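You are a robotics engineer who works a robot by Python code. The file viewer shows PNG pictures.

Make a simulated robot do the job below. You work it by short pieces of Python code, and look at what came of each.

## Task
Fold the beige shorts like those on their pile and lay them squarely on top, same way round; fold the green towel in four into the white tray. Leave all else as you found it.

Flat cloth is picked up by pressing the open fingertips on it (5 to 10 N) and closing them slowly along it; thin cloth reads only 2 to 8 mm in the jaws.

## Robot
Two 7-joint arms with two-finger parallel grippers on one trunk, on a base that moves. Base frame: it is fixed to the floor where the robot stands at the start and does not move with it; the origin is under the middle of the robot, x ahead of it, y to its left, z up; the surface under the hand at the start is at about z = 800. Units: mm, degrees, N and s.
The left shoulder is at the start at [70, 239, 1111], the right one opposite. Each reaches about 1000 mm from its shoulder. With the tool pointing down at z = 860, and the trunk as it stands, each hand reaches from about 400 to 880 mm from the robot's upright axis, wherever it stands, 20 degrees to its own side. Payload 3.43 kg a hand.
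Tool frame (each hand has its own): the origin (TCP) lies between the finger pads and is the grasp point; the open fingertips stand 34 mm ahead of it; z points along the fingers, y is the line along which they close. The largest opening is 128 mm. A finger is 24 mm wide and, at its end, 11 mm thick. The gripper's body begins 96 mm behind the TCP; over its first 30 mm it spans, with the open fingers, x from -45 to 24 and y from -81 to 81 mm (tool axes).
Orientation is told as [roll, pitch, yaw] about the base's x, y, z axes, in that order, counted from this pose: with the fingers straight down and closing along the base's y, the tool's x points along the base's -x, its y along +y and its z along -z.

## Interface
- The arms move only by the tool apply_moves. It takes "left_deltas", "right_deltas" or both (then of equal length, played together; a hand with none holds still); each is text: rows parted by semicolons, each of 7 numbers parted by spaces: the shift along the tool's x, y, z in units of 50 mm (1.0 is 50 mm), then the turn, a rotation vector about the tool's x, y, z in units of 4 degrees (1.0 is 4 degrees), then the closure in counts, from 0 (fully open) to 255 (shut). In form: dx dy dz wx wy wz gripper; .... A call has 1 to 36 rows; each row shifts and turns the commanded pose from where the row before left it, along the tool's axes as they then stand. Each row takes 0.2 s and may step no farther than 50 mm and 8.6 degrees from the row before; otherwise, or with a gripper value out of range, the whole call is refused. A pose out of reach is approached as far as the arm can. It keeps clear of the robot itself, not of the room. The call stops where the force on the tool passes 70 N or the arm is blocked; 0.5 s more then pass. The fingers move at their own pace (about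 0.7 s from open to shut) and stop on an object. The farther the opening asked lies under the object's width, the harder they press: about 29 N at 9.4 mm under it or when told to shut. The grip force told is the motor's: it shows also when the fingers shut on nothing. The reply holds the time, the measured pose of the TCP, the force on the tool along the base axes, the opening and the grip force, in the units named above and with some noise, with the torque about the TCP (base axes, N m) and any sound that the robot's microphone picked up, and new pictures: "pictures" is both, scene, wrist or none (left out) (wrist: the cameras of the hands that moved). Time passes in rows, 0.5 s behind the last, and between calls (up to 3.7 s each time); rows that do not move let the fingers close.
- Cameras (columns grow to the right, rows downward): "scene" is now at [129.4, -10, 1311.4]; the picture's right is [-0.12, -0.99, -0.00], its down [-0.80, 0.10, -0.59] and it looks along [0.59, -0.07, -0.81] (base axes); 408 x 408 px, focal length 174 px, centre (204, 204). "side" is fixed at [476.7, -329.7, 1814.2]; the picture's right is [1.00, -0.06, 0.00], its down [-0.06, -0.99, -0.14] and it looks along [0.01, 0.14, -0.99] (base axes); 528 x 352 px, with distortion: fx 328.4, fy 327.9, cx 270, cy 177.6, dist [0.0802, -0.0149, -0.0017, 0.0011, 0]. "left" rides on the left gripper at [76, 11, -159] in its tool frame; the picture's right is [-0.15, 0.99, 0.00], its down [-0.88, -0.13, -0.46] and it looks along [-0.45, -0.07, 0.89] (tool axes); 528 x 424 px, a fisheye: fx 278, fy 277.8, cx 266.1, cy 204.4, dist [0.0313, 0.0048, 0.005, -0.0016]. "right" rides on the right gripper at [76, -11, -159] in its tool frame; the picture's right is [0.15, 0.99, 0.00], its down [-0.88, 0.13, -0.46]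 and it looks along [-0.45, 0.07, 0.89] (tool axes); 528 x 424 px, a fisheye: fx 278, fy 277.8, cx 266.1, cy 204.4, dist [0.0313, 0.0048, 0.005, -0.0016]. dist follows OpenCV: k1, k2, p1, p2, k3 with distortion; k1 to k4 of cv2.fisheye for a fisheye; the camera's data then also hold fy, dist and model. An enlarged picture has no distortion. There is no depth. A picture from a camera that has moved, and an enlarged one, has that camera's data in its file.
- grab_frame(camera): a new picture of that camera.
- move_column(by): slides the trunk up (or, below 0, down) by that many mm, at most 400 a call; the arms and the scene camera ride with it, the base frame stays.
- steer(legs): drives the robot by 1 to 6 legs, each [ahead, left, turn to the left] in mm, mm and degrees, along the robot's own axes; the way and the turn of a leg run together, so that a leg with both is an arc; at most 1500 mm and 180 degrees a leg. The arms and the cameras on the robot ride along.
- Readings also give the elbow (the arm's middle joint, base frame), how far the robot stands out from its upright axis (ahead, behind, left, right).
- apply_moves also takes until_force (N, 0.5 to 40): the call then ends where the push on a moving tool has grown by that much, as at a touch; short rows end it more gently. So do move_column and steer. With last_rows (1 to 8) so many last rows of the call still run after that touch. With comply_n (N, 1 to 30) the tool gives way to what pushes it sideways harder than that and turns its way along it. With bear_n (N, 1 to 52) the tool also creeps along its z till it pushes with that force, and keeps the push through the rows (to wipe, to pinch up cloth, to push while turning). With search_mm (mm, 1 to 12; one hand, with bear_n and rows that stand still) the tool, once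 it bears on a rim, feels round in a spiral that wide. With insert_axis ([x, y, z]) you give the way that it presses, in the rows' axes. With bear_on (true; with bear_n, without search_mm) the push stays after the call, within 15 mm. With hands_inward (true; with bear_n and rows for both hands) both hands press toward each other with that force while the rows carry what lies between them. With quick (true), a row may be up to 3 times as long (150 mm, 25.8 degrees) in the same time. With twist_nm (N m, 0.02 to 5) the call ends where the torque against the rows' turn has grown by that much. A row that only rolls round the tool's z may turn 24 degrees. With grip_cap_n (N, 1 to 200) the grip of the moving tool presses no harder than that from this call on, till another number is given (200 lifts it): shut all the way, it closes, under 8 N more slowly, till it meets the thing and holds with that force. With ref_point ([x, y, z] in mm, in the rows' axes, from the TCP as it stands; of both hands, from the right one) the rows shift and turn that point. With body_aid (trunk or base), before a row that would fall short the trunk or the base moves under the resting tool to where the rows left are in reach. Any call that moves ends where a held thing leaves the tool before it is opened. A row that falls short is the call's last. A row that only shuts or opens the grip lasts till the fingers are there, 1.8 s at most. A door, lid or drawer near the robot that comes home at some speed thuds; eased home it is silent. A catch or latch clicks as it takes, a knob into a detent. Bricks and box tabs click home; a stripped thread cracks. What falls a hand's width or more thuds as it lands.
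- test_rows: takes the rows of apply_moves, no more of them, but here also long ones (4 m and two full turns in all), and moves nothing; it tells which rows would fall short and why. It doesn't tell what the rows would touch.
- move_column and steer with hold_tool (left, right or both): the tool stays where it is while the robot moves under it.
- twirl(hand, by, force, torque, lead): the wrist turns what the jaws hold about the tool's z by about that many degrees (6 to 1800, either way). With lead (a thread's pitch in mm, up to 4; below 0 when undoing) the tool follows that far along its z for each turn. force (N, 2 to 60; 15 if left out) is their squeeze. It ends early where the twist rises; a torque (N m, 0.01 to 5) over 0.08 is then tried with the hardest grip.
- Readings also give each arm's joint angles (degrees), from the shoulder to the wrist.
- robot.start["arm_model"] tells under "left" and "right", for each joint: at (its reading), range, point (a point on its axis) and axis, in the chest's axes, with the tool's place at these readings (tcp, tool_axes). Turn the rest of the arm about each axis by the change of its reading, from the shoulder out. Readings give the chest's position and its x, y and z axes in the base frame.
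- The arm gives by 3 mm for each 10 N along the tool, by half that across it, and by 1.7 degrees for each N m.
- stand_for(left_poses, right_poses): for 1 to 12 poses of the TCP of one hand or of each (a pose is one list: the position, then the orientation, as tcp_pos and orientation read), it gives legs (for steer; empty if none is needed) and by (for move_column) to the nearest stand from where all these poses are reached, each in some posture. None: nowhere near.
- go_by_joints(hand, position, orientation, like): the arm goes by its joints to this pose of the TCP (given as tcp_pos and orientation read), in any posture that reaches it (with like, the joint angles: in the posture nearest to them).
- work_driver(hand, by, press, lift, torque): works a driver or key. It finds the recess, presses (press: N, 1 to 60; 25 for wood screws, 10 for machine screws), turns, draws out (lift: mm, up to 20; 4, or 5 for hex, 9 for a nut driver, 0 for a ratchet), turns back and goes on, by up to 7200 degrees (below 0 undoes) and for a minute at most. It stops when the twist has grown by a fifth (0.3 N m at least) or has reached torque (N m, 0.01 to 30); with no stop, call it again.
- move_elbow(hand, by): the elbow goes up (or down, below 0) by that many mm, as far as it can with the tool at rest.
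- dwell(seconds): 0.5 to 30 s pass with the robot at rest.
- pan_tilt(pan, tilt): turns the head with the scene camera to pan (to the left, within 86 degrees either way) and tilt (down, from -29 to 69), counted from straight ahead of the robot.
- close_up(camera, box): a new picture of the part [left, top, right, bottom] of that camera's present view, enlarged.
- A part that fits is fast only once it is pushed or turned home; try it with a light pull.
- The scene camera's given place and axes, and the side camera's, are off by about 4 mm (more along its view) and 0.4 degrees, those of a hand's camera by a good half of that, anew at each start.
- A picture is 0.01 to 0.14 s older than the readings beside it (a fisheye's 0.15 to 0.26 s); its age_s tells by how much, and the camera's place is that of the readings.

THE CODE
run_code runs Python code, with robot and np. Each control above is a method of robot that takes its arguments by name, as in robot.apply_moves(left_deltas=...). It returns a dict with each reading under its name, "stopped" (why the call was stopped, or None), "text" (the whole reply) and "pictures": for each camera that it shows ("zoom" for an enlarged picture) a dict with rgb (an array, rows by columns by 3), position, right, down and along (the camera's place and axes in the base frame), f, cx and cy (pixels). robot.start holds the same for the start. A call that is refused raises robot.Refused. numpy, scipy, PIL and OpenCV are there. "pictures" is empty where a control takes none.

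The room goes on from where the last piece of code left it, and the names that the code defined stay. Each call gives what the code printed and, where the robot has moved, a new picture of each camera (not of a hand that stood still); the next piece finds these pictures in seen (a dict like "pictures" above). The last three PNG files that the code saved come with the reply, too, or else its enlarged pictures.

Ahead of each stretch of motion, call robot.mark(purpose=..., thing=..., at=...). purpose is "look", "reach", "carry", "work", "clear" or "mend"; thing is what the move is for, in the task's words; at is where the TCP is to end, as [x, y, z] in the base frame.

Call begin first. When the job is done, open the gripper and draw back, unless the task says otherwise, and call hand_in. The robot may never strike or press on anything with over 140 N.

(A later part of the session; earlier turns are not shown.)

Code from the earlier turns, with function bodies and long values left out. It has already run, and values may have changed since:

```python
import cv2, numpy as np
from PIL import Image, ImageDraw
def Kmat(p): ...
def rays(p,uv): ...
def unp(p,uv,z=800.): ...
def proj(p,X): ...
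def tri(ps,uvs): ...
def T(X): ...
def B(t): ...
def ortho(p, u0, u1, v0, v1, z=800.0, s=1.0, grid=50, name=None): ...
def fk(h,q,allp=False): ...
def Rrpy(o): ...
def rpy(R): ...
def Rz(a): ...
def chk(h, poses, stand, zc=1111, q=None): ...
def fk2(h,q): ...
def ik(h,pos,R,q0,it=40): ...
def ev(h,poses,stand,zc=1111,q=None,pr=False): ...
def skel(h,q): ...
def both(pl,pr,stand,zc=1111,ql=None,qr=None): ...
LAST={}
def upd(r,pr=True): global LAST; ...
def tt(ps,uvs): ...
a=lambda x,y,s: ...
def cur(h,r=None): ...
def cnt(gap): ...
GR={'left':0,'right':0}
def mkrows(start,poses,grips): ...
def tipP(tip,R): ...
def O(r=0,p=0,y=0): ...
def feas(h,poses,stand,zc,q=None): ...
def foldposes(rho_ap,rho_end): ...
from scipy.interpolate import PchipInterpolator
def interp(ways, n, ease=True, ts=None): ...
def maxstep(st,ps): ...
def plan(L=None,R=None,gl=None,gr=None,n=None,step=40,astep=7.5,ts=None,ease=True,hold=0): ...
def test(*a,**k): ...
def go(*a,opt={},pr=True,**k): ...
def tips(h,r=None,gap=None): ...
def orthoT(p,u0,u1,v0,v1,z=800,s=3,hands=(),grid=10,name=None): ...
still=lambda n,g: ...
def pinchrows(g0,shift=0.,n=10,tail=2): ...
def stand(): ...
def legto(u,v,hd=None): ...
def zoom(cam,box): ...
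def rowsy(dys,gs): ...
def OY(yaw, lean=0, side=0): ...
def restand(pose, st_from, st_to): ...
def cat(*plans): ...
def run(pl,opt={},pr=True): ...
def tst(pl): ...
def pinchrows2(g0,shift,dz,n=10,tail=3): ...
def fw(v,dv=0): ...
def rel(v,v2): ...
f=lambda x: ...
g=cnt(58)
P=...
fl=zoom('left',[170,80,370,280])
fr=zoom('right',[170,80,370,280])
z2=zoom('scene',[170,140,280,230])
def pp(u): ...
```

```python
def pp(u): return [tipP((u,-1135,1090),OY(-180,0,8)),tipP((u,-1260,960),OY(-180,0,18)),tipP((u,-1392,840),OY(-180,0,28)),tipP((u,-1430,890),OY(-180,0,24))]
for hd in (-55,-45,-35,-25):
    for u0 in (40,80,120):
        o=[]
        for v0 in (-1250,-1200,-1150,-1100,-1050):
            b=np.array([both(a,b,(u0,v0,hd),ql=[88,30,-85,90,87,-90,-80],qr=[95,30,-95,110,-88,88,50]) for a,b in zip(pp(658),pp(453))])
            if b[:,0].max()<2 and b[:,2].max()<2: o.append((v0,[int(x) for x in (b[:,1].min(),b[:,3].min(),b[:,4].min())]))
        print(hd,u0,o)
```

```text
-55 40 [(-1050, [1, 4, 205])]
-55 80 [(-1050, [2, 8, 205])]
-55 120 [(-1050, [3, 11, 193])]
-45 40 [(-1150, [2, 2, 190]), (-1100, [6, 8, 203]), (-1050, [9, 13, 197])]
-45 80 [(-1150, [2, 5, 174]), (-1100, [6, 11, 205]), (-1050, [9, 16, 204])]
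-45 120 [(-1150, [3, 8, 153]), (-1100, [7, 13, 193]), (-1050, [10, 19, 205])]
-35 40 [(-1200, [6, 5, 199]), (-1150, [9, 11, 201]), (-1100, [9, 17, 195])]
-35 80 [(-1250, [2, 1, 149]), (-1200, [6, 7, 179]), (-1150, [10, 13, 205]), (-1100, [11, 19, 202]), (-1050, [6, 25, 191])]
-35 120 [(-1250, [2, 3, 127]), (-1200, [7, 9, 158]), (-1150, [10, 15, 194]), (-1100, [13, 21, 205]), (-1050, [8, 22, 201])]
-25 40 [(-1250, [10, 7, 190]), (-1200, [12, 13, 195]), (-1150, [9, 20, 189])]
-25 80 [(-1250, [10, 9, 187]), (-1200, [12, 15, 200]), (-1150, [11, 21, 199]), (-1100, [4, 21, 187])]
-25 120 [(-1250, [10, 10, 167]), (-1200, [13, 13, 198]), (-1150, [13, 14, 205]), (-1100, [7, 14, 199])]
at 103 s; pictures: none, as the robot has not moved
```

```python
def tipof(h):
    p,R=cur(h); return p+34*R[:,2],R
def rowsfrom(Ls,Rs,gl=None,gr=None):
    kw={};G={}
    for h,ps,g in (('left',Ls,gl),('right',Rs,gr)):
        if ps is None: continue
        gs=[GR[h]]*len(ps) if g is None else ([g]*len(ps) if np.isscalar(g) else list(g))
        kw[h+'_deltas']=mkrows(cur(h),ps,gs);G[h]=gs[-1]
    return kw,G
def pairpath(keys,n,ts=None,ease=True):
    # keys: (mid xyz of the tips, yaw of the pair [deg, 0 = left hand on +v], lean about the pair's line, half spacing)
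    K=np.array([np.r_[k[0],k[1],k[2],k[3]] for k in keys],float)
    if ts is None: ts=np.r_[0,np.cumsum([max(np.linalg.norm(K[i+1,:3]-K[i,:3])+abs(np.radians(K[i+1,3]-K[i,3]))*K[i,5],1) for i in range(len(K)-1)])]
    ts=np.array(ts,float)/ts[-1]; x=np.arange(1,n+1)/n
    if ease: x=np.clip(0.45*x+0.55*(3*x**2-2*x**3),0,1)
    Q=PchipInterpolator(ts,K)(x); Ls=[];Rs=[]
    for q in Q:
        Rr=Rz(q[3]); Ro=Rr@OY(-90,q[4]); e=Rr@np.array([0,1.,0])*q[5]
        Ls.append(tipP(q[:3]+e,Ro));Rs.append(tipP(q[:3]-e,Ro))
    return Ls,Rs
tl,tr=tipof('left')[0],tipof('right')[0]; mid=(tl+tr)/2; hs=np.linalg.norm(tl-tr)/2; print(tl,tr,hs)
s=stand()
for stC in [(60,-1110,-30),(40,-1120,-33)]:
    def rs(m): return restand((np.array(m,float),np.eye(3)),stC,s)[0]
    yw=-90-(stC[2]-s[2])
    keys=[(mid,-1,9,hs),(mid+[30,0,130],-1,4,hs),(mid+[20,20,270],-10,0,hs),(rs((555,-1135,1100)),yw,0,hs)]
    Ls,Rs=pairpath(keys,10)
    L2,R2=pairpath([keys[-1],(rs((555,-1260,960)),yw,-18,hs),(rs((555,-1392,840)),yw,-28,hs),(rs((555,-1430,890)),yw,-24,hs)],12)
    print(stC,keys[-1]);tst(rowsfrom(Ls+L2,Rs+R2))
```

```text
[ 624.9 -348.3  807.5] [ 628.5 -552.7  808.8] 102.20068156434965
(60, -1110, -30) (array([ 441.9, -208.6, 1100. ]), np.float64(-60.8), 0, np.float64(102.20068156434965))
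22 rows: every row is in reach
(40, -1120, -33) (array([ 441.4, -166.6, 1100. ]), np.float64(-57.8), 0, np.float64(102.20068156434965))
22 rows: every row is in reach
at 103 s; pictures: scene, side
```

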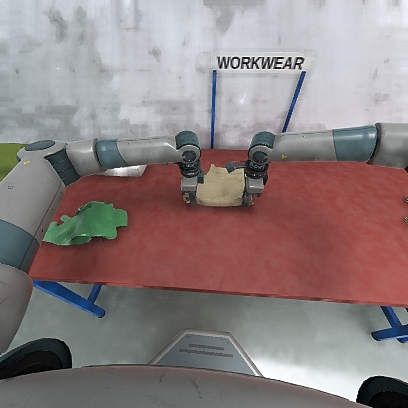

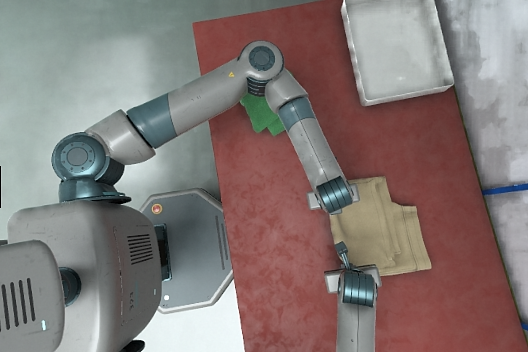

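```python
stC=(60,-1110,-30)
yw=-90-(stC[2]-s[2])
keys=[(mid,1.0,9,hs),(mid+[45,0,130],1,4,hs),(mid+[30,15,275],-8,0,hs),(rs((555,-1135,1125)),yw,0,hs)]
print(np.degrees(np.arctan2(-(tl-tr)[0],(tl-tr)[1])))
Ls,Rs=pairpath(keys,30)
print(maxstep(cur('left'),Ls),maxstep(cur('right'),Rs))
P=rowsfrom(Ls,Rs)
if tst(P):
    robot.mark(purpose='carry',thing='folded beige shorts',at=B(Ls[-1][0]).tolist())
    r=run(P)
```

```text
0.9989488794130839
(np.float64(30.778314480730415), np.float64(3.6992389576643414)) (np.float64(31.039225565206433), np.float64(3.6992389576643414))
30 rows: every row is in reach
left T [ 532.9 -158.7 1156.1] rpy [  -0.2    0.1 -150.5] F [-0.7, 0.3, -1.2] gap 7.1 gf 20.4 q [126, 47, -97, 101, 118, -105, -93]
right T [ 353.8 -254.6 1151.3] rpy [   0.4   -0.3 -150.9] F [0.0, -0.1, -0.9] gap 8.5 gf 28.5 q [139, -7, -94, 94, -41, 80, 64]
t 109.3 stand [  -2.4 -428.3] -0.8 chest z 1110.1 stopped None
left joints allow a turn about the tool's z of: [80.0, -280.0]
right joints allow a turn about the tool's z of: [140.0, -250.0]
at 109 s; pictures: scene, right, left, side
```

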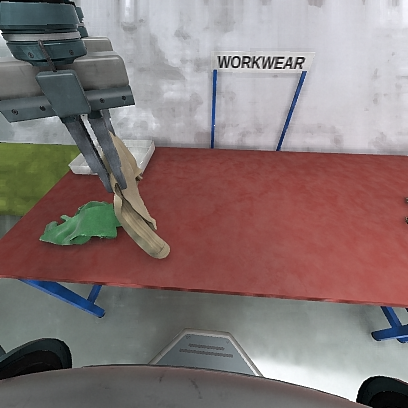

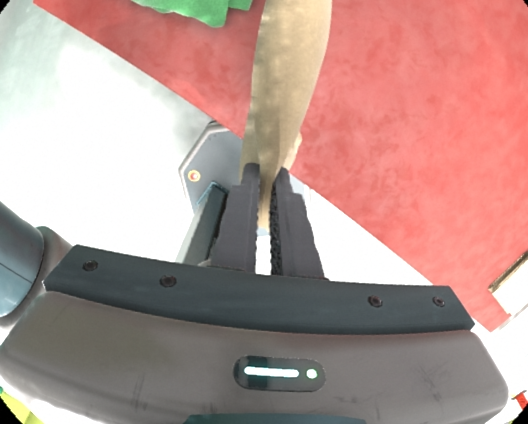

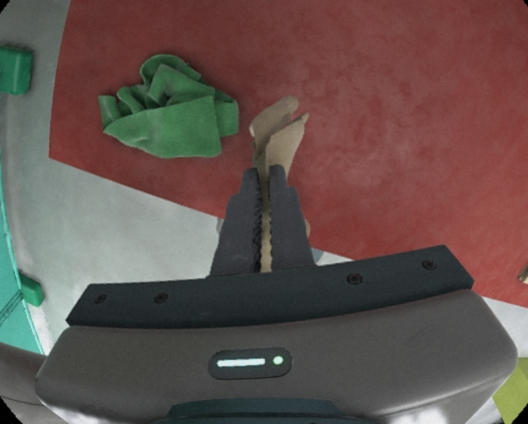

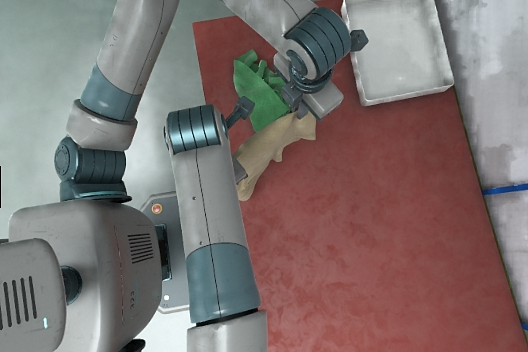

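```python
robot.mark(purpose='carry',thing='folded beige shorts',at=B([657,-1135,1158]).tolist())
r=upd(robot.steer(legs=[legto(60,-1110,-30)]))
z2=zoom('scene',[80,90,330,340]);Image.fromarray(z2['rgb']).resize((1000,1000),Image.LANCZOS).save('b.png')
fl=zoom('left',[180,0,480,300]);fr=zoom('right',[180,0,480,300])
Image.fromarray(np.hstack([fl['rgb'],fr['rgb']])).save('a.png')
```

```text
left T [  665.9 -1130.9  1155.5] rpy [  -0.1    0.  -178.8] F [0.0, 0.1, -0.7] gap 7.1 gf 20.7 q [126, 47, -97, 101, 118, -105, -93]
right T [  462.  -1130.9  1151.4] rpy [   0.5   -0.3 -179.2] F [-0.1, -0.3, -1.4] gap 8.5 gf 29.3 q [139, -7, -94, 94, -41, 80, 64]
t 114.1 stand [   67.2 -1117.8] -29.3 chest z 1110.1 stopped None
at 116 s; pictures: scene, right, left, side, b.png, a.png
```

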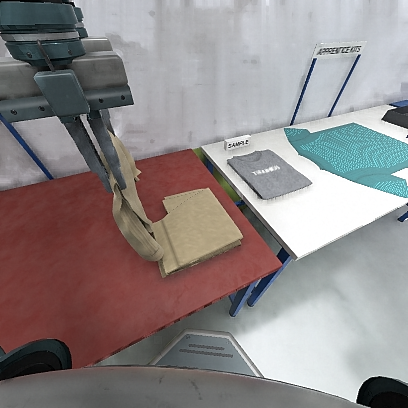

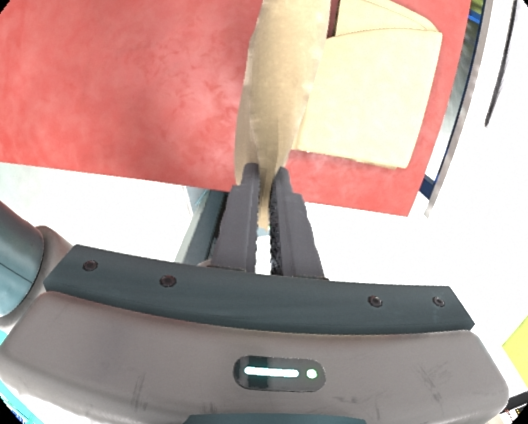

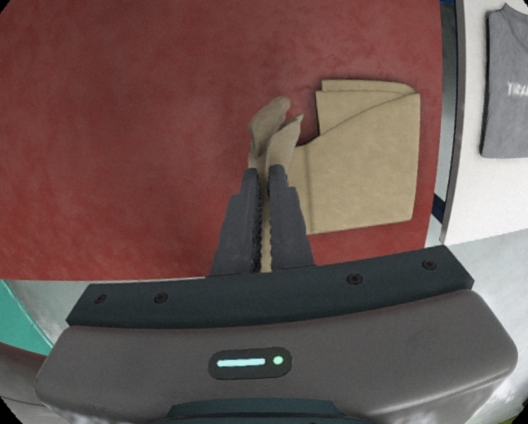

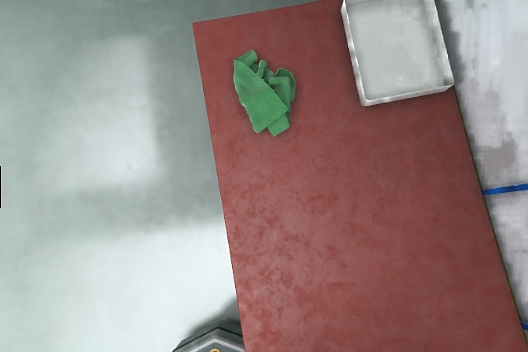

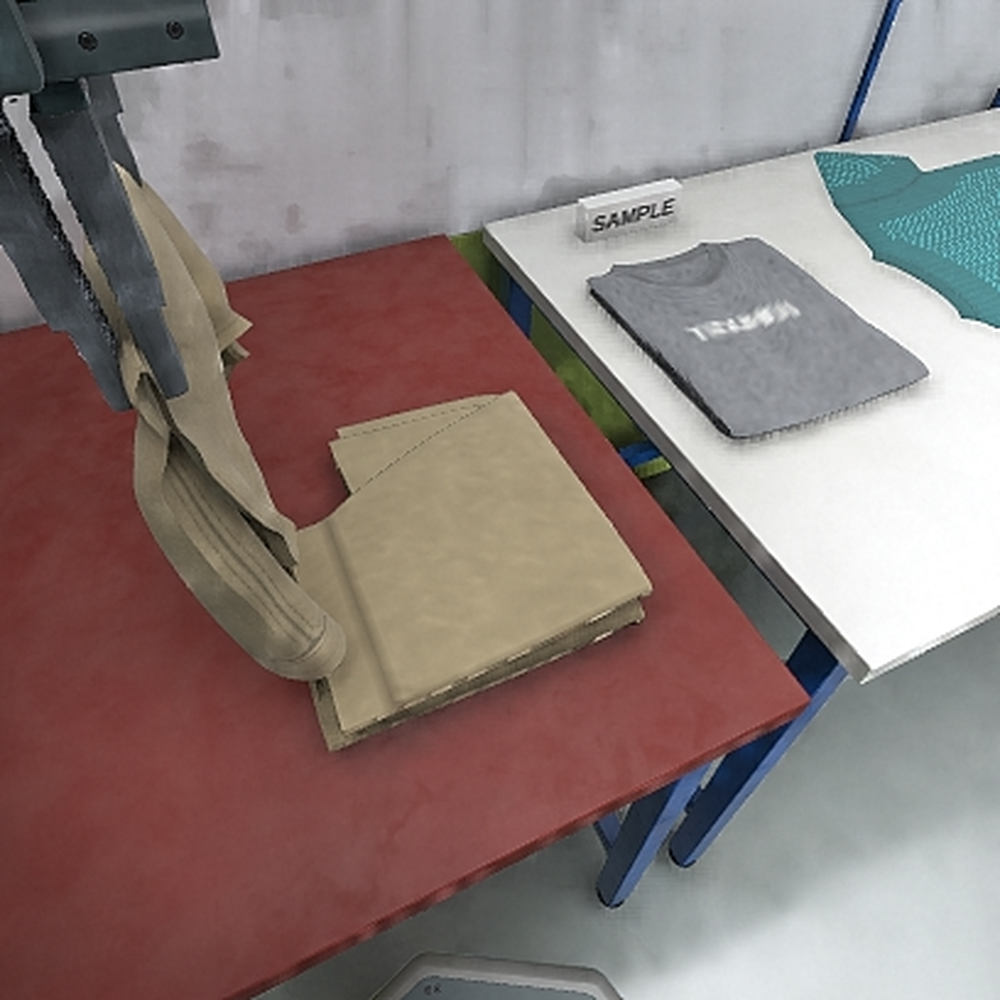

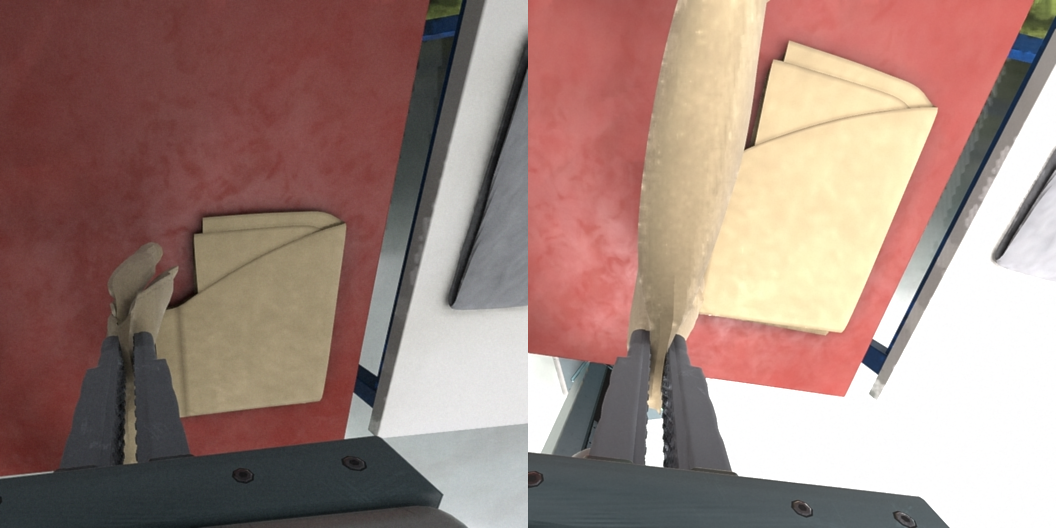

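```python
k=408/1000
print('fold far',tt([z2,fl,fr],[a(513,391,k),(345,223),(409,107)]))
print('fold near',tt([z2,fl,fr],[a(652,590,k),(322,399),(315,331)]))
print('hem',tt([z2,fl,fr],[a(336,429,k),(203,217),(262,41)]))
print('hem2',tt([z2,fl,fr],[a(330,444,k),(195,234),(246,60)]))
print('wb near',T(unp(z2,[a(342,733,k)],825)))
Image.fromarray(np.hstack([ortho(fl,370,760,-1480,-1090,z=830,s=1.3),ortho(z2,370,760,-1480,-1090,z=830,s=1.3)])).save('a.png')
print(tipof('left')[0],tipof('right')[0])
zz=zoom('scene',[85,150,185,280]);Image.fromarray(zz['rgb']).resize((zz['rgb'].shape[1]*2,zz['rgb'].shape[0]*2),Image.LANCZOS).save('b.png')
```

```text
fold far (array([  688.7, -1421.1,   823.9]), [1.9, 0.7, 2.1])
fold near (array([  418. , -1423.1,   826.2]), [3.9, 1.4, 2.5])
hem (array([  718.9, -1236.4,   814.9]), [3.3, 0.8, 2.5])
hem2 (array([  699.9, -1224.6,   815.7]), [2.9, 1.2, 2.3])
wb near [[  407.3 -1154.8   825. ]]
[  665.9 -1130.8  1121.5] [  461.8 -1131.2  1117.4]
at 119 s; pictures: a.png, b.png
```

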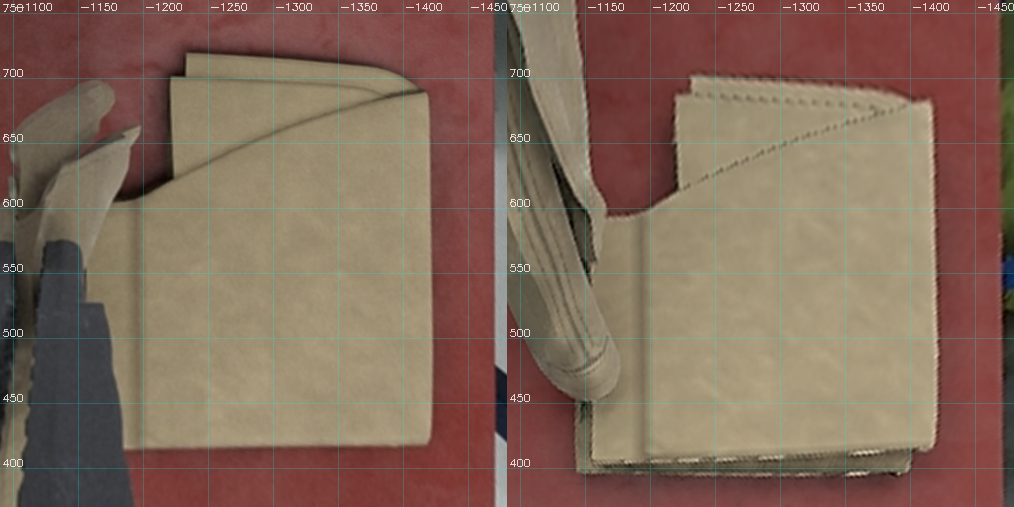

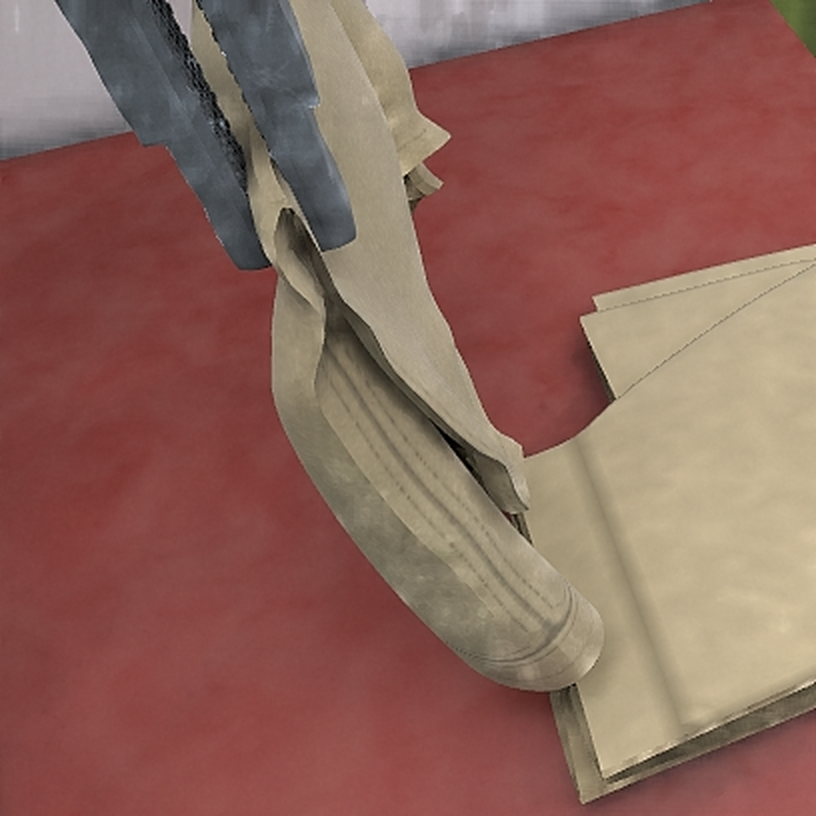

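```python
tl,tr=tipof('left')[0],tipof('right')[0]; mid=(tl+tr)/2; hs=np.linalg.norm(tl-tr)/2
um=557
keysA=[(mid,-89.5,0,hs),((um,-1135,1076),-90,-2,hs),((um,-1149,1047),-90,-4,hs),((um,-1180,1011),-90,-8,hs),((um,-1232,970),-90,-13,hs)]
keysB=[keysA[-1],((um,-1295,926),-90,-18,hs),((um,-1353,877),-90,-24,hs),((um,-1396,842),-90,-29,hs)]
La,Ra=pairpath(keysA,14);Lb,Rb=pairpath(keysB,14)
if tst(rowsfrom(La+Lb,Ra+Rb)):
    robot.mark(purpose='carry',thing='folded beige shorts onto the pile',at=B(Lb[-1][0]).tolist())
    r=run(rowsfrom(La,Ra))
    z2=zoom('scene',[100,150,260,310]);Image.fromarray(z2['rgb']).resize((816,816),Image.LANCZOS).save('b.png')
```

```text
28 rows: every row is in reach
left T [  658.2 -1242.3  1003.6] rpy [ -13.2   -0.1 -179.9] F [-0.3, 1.2, -0.6] gap 7.1 gf 20.4 q [113, 30, -104, 98, 110, -98, -86]
right T [  454.1 -1241.2  1002.7] rpy [-13.2   0.1 179.9] F [-1.2, -0.1, -0.4] gap 8.5 gf 29.4 q [124, 11, -106, 117, -56, 56, 65]
t 123.3 stand [   67.2 -1117.8] -29.3 chest z 1110.0 stopped None
left joints allow a turn about the tool's z of: [90.0, -270.0]
right joints allow a turn about the tool's z of: [180.0, -250.0]
at 123 s; pictures: scene, right, left, side, b.png
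```

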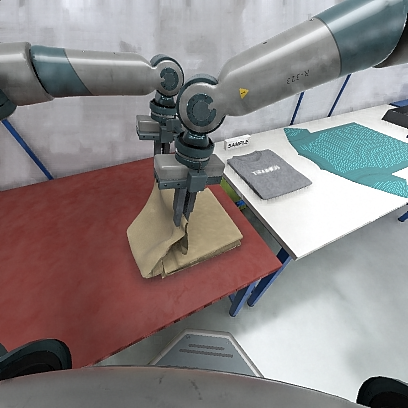

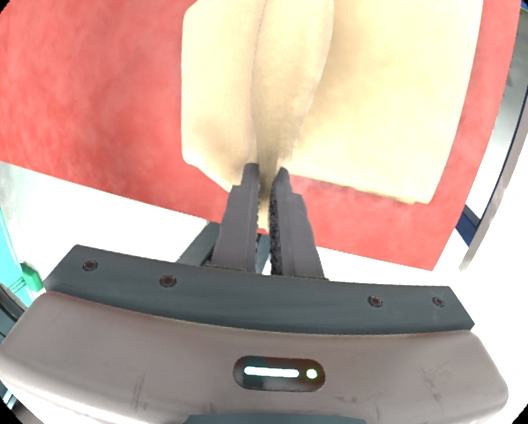

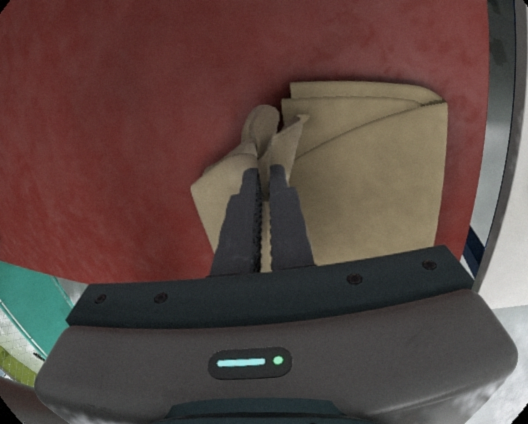

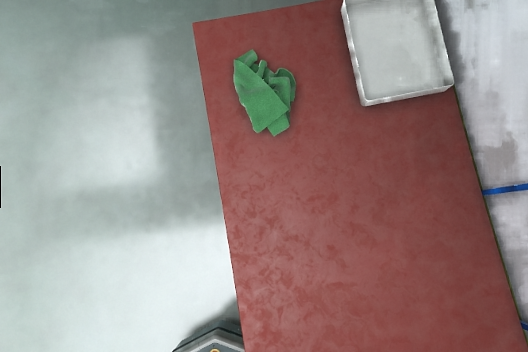

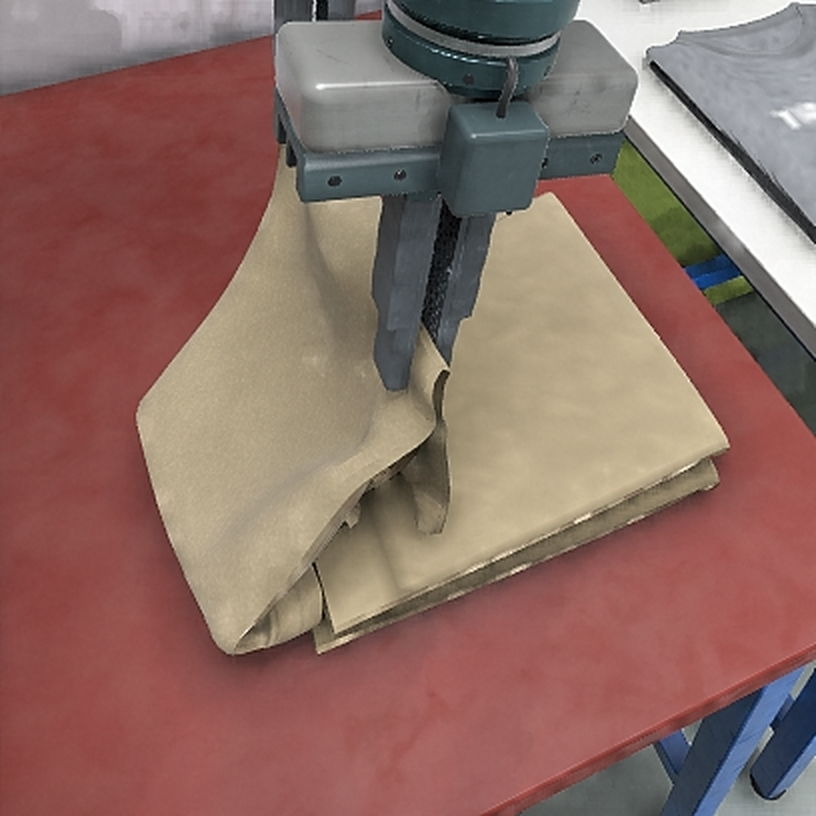

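```python
k=408/816
print('pile corners now',T(unp(z2,[a(337,630,k),a(729,448,k),a(554,194,k)],825)))
print('bulge',T(unp(z2,[a(232,652,k),a(137,415,k)],830)))
def hit(p,uv,axis,val):
    d=T(rays(p,[uv])[0]);o=T(p['position']); return o+d*(val-o[axis])/d[axis]
kk=zz['rgb'].shape[1]/816
for u in (420,435,450): print('hang',hit(zz,a(575,685,kk),0,u),hit(zz,a(603,640,kk),0,u),'hem',hit(zz,a(527,510,kk),0,u+20))
zq=zoom('scene',[125,215,215,290]);Image.fromarray(zq['rgb']).resize((zq['rgb'].shape[1]*2,zq['rgb'].shape[0]*2),Image.LANCZOS).save('b.png')
fl=zoom('left',[170,60,370,260]);Image.fromarray(fl['rgb']).save('a.png')
```

```text
pile corners now [[  405.6 -1157.    825. ]
 [  415.9 -1419.1   825. ]
 [  682.6 -1420.    825. ]]
bulge [[  415.1 -1102.3   830. ]
 [  593.7 -1075.9   830. ]]
hang [  420.  -1157.8   886.4] [  420.  -1174.1   912.9] hem [  440.  -1163.1   985.3]
hang [  435.  -1156.7   858.4] [  435.  -1174.    886.6] hem [  455.  -1162.4   965.5]
hang [  450.  -1155.6   830.4] [  450.  -1174.    860.3] hem [  470.  -1161.7   945.6]
at 123 s; pictures: b.png, a.png
```

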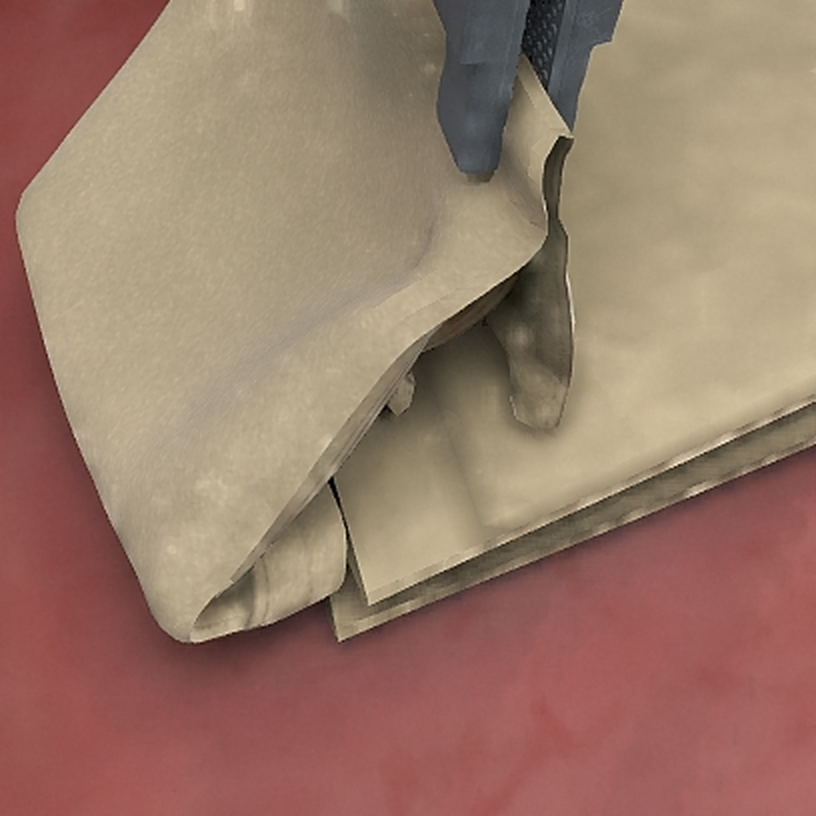

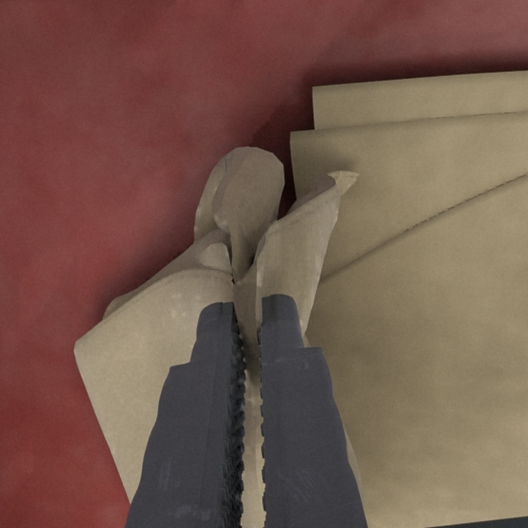

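```python
tl,tr=tipof('left')[0],tipof('right')[0]; mid=(tl+tr)/2
keysA=[(mid,-90,-13,hs),((um,-1190,1030),-90,-15,hs),((um,-1110,1082),-90,-19,hs),((um,-1015,1085),-90,-24,hs)]
La,Ra=pairpath(keysA,14)
keysB=[keysA[-1],((um,-1035,1050),-90,-24,hs),((um,-1085,1020),-90,-24,hs),((um,-1135,995),-90,-24,hs),((um,-1200,976),-90,-24,hs),((um,-1295,928),-90,-25,hs),((um,-1353,878),-90,-27,hs),((um,-1396,842),-90,-29,hs)]
Lb,Rb=pairpath(keysB,20)
if tst(rowsfrom(La+Lb,Ra+Rb)):
    robot.mark(purpose='mend',thing='folded beige shorts, waistband tucked under',at=B(La[-1][0]).tolist())
    r=run(rowsfrom(La+La[-1:]*3,Ra+Ra[-1:]*3))
    z2=zoom('scene',[20,130,220,330]);Image.fromarray(z2['rgb']).resize((816,816),Image.LANCZOS).save('b.png')
```

```text
34 rows: every row is in reach
left T [  659.2 -1027.9  1115.3] rpy [-23.7   0.2 179.9] F [0.2, 0.5, -0.5] gap 7.1 gf 20.4 q [140, 46, -123, 109, 118, -109, -99]
right T [  454.3 -1029.   1115.8] rpy [ -24.1    0.  -179.8] F [-1.9, -0.2, -1.8] gap 8.5 gf 29.0 q [131, -8, -91, 100, -43, 55, 70]
t 127.4 stand [   67.2 -1117.8] -29.3 chest z 1110.3 stopped None
left joints allow a turn about the tool's z of: [70.0, -280.0]
right joints allow a turn about the tool's z of: [150.0, -260.0]
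at 128 s; pictures: scene, right, left, side, b.png
```

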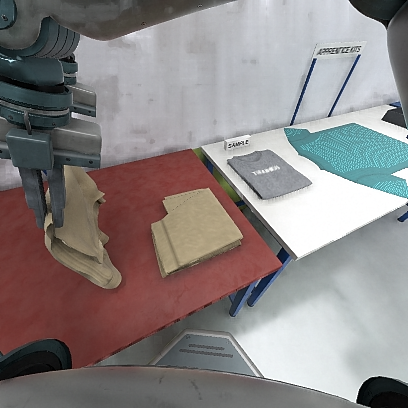

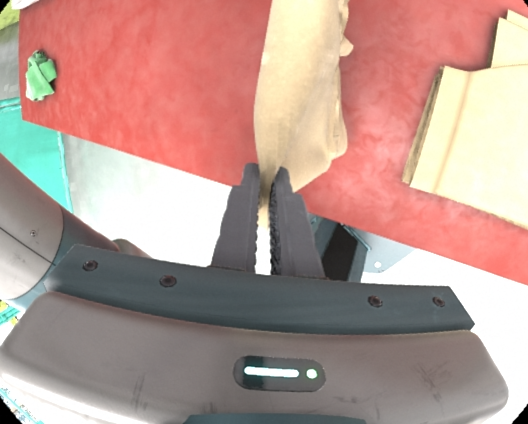

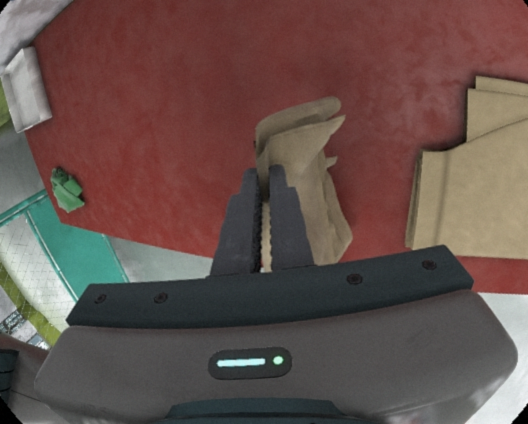

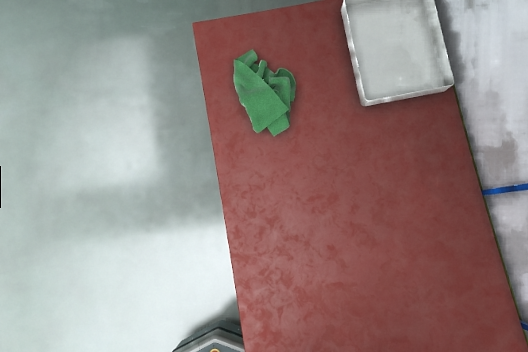

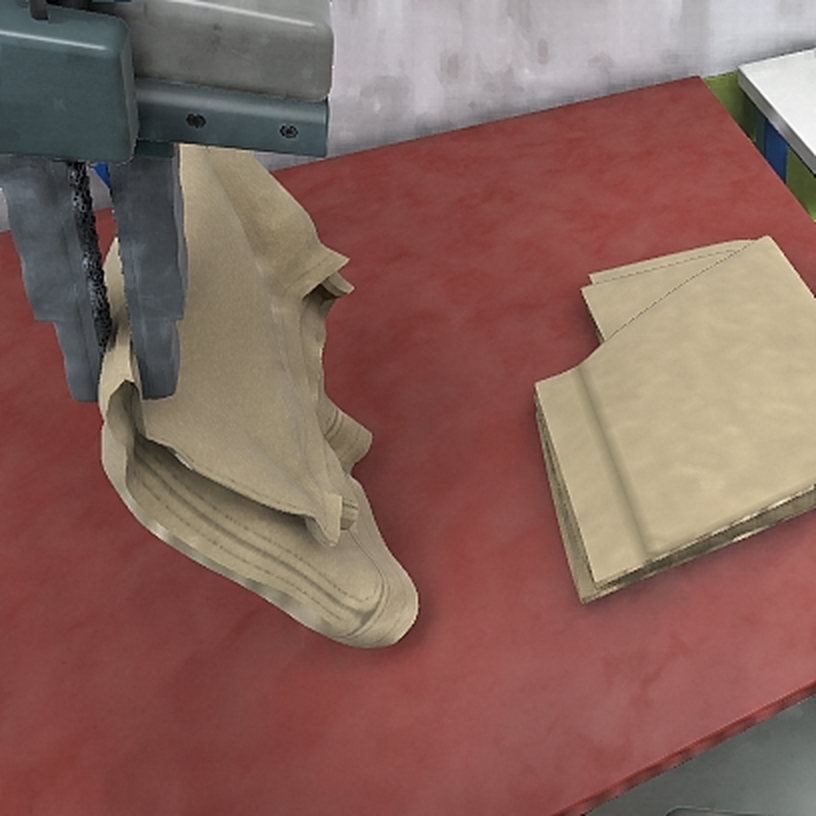

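```python
fl=zoom('left',[240,80,440,280]);fr=zoom('right',[220,0,420,200])
Image.fromarray(np.hstack([fl['rgb'],fr['rgb']])).save('a.png')
k=408/816
print(tt([z2,seen['left'],seen['right']],[a(372,438,k),(338,160),(353,47)]))
print(tt([z2,seen['left']],[a(418,605,k),(352,238)]))
print(tt([z2,seen['left']],[a(349,259,k),(345,115)]))
```

```text
(array([  589.5, -1022.2,   834.7]), [3.9, 2.9, 3.5])
(array([  437.8, -1042.9,   834.3]), [1.0, 1.0])
(array([  678.6, -1053.4,   939.4]), [1.1, 1.1])
at 131 s; pictures: a.png
```

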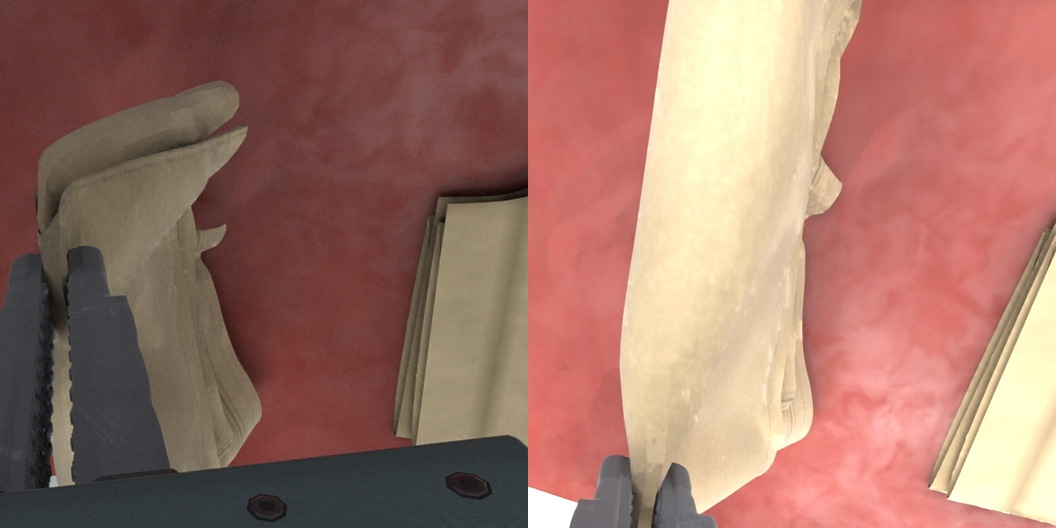

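```python
tl,tr=tipof('left')[0],tipof('right')[0]; mid=(tl+tr)/2
keysA=[(mid,-90,-24,hs),((um,-1024,1052),-90,-16,hs),((um,-1080,1040),-90,-8,hs),((um,-1130,1021),-90,-5,hs),((um,-1172,1000),-90,-6,hs),((um,-1232,980),-90,-10,hs)]
keysB=[keysA[-1],((um,-1280,962),-90,-14,hs),((um,-1325,935),-90,-19,hs),((um,-1362,898),-90,-24,hs),((um,-1386,865),-90,-28,hs),((um,-1396,842),-90,-29,hs)]
La,Ra=pairpath(keysA,16);Lb,Rb=pairpath(keysB,14)
if tst(rowsfrom(La+Lb,Ra+Rb)):
    robot.mark(purpose='carry',thing='folded beige shorts onto the pile',at=B(Lb[-1][0]).tolist())
    r=run(rowsfrom(La,Ra))
    z2=zoom('scene',[80,150,250,320]);Image.fromarray(z2['rgb']).resize((816,816),Image.LANCZOS).save('b.png')
```

```text
30 rows: every row is in reach
left T [  658.4 -1237.4  1012.9] rpy [ -10.2    0.  -179.8] F [-0.4, 0.9, -0.7] gap 6.8 gf 20.1 q [123, 29, -118, 100, 117, -86, -90]
right T [  454.1 -1238.   1015.1] rpy [ -9.9  -0.1 180. ] F [-0.8, 0.1, -0.9] gap 8.2 gf 27.9 q [128, 8, -107, 116, -54, 58, 64]
t 135.2 stand [   67.2 -1117.8] -29.3 chest z 1110.8 stopped None
left joints allow a turn about the tool's z of: [80.0, -280.0]
right joints allow a turn about the tool's z of: [170.0, -250.0]
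at 136 s; pictures: scene, right, left, side, b.png
```

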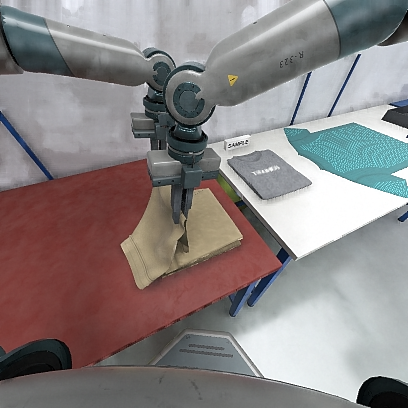

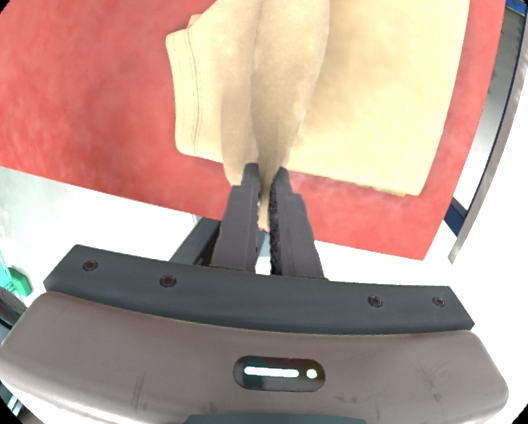

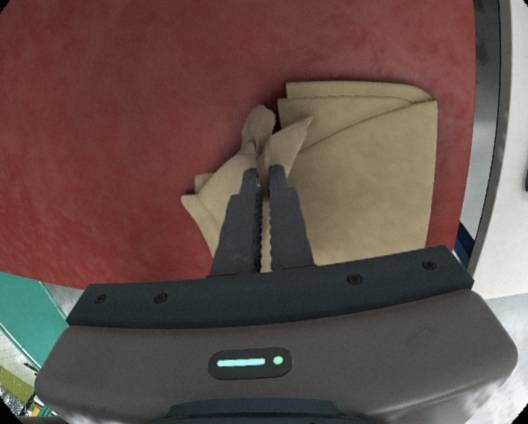

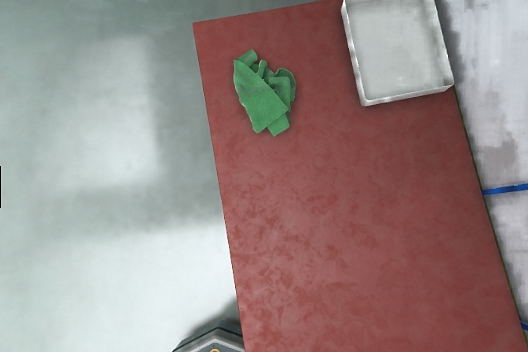

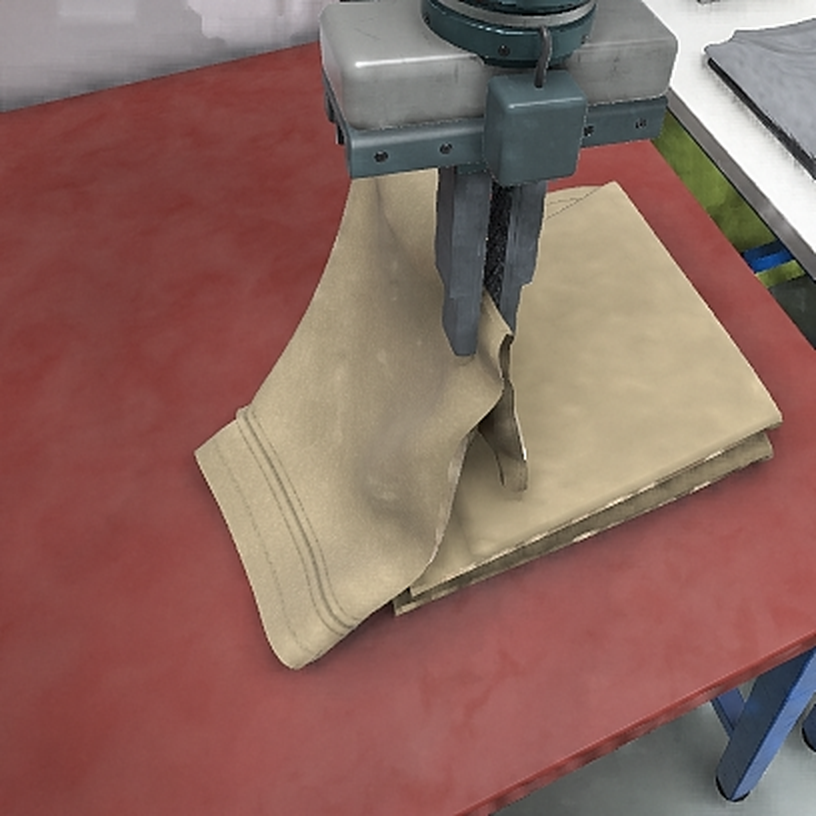

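```python
tl,tr=tipof('left')[0],tipof('right')[0]; mid=(tl+tr)/2
keysB=[(mid,-90,-10,hs),((um,-1250,968),-90,-11,hs),((um,-1290,954),-90,-13,hs),((um,-1328,931),-90,-17,hs),((um,-1362,898),-90,-23,hs),((um,-1384,868),-90,-27,hs),((um,-1393,846),-90,-29,hs)]
Lb,Rb=pairpath(keysB,15)
r=run(rowsfrom(Lb,Rb))
z2=zoom('scene',[125,160,275,310]);Image.fromarray(z2['rgb']).resize((816,816),Image.LANCZOS).save('b.png')
fl=zoom('left',[60,20,400,360]);fr=zoom('right',[60,0,400,340])
Image.fromarray(np.hstack([fl['rgb'],fr['rgb']])).save('a.png')
ortho(z2,370,760,-1480,-1090,z=838,s=2,name='c.png');
```

```text
left T [  657.4 -1411.    877.9] rpy [-29.1   0.  179.7] F [0.2, 1.5, 3.1] gap 7.1 gf 21.3 q [102, -6, -124, 54, 117, -99, -99]
right T [  453.7 -1411.4   876.5] rpy [-29.2   0.1 179.9] F [-1.9, -0.1, 2.4] gap 8.5 gf 28.9 q [106, 36, -115, 116, -60, 51, 34]
t 140.2 stand [   67.2 -1117.8] -29.3 chest z 1111.1 stopped None
left joints allow a turn about the tool's z of: [70.0, -280.0]
right joints allow a turn about the tool's z of: [170.0, -210.0]
at 140 s; pictures: scene, right, left, side, b.png, a.png, c.png
```

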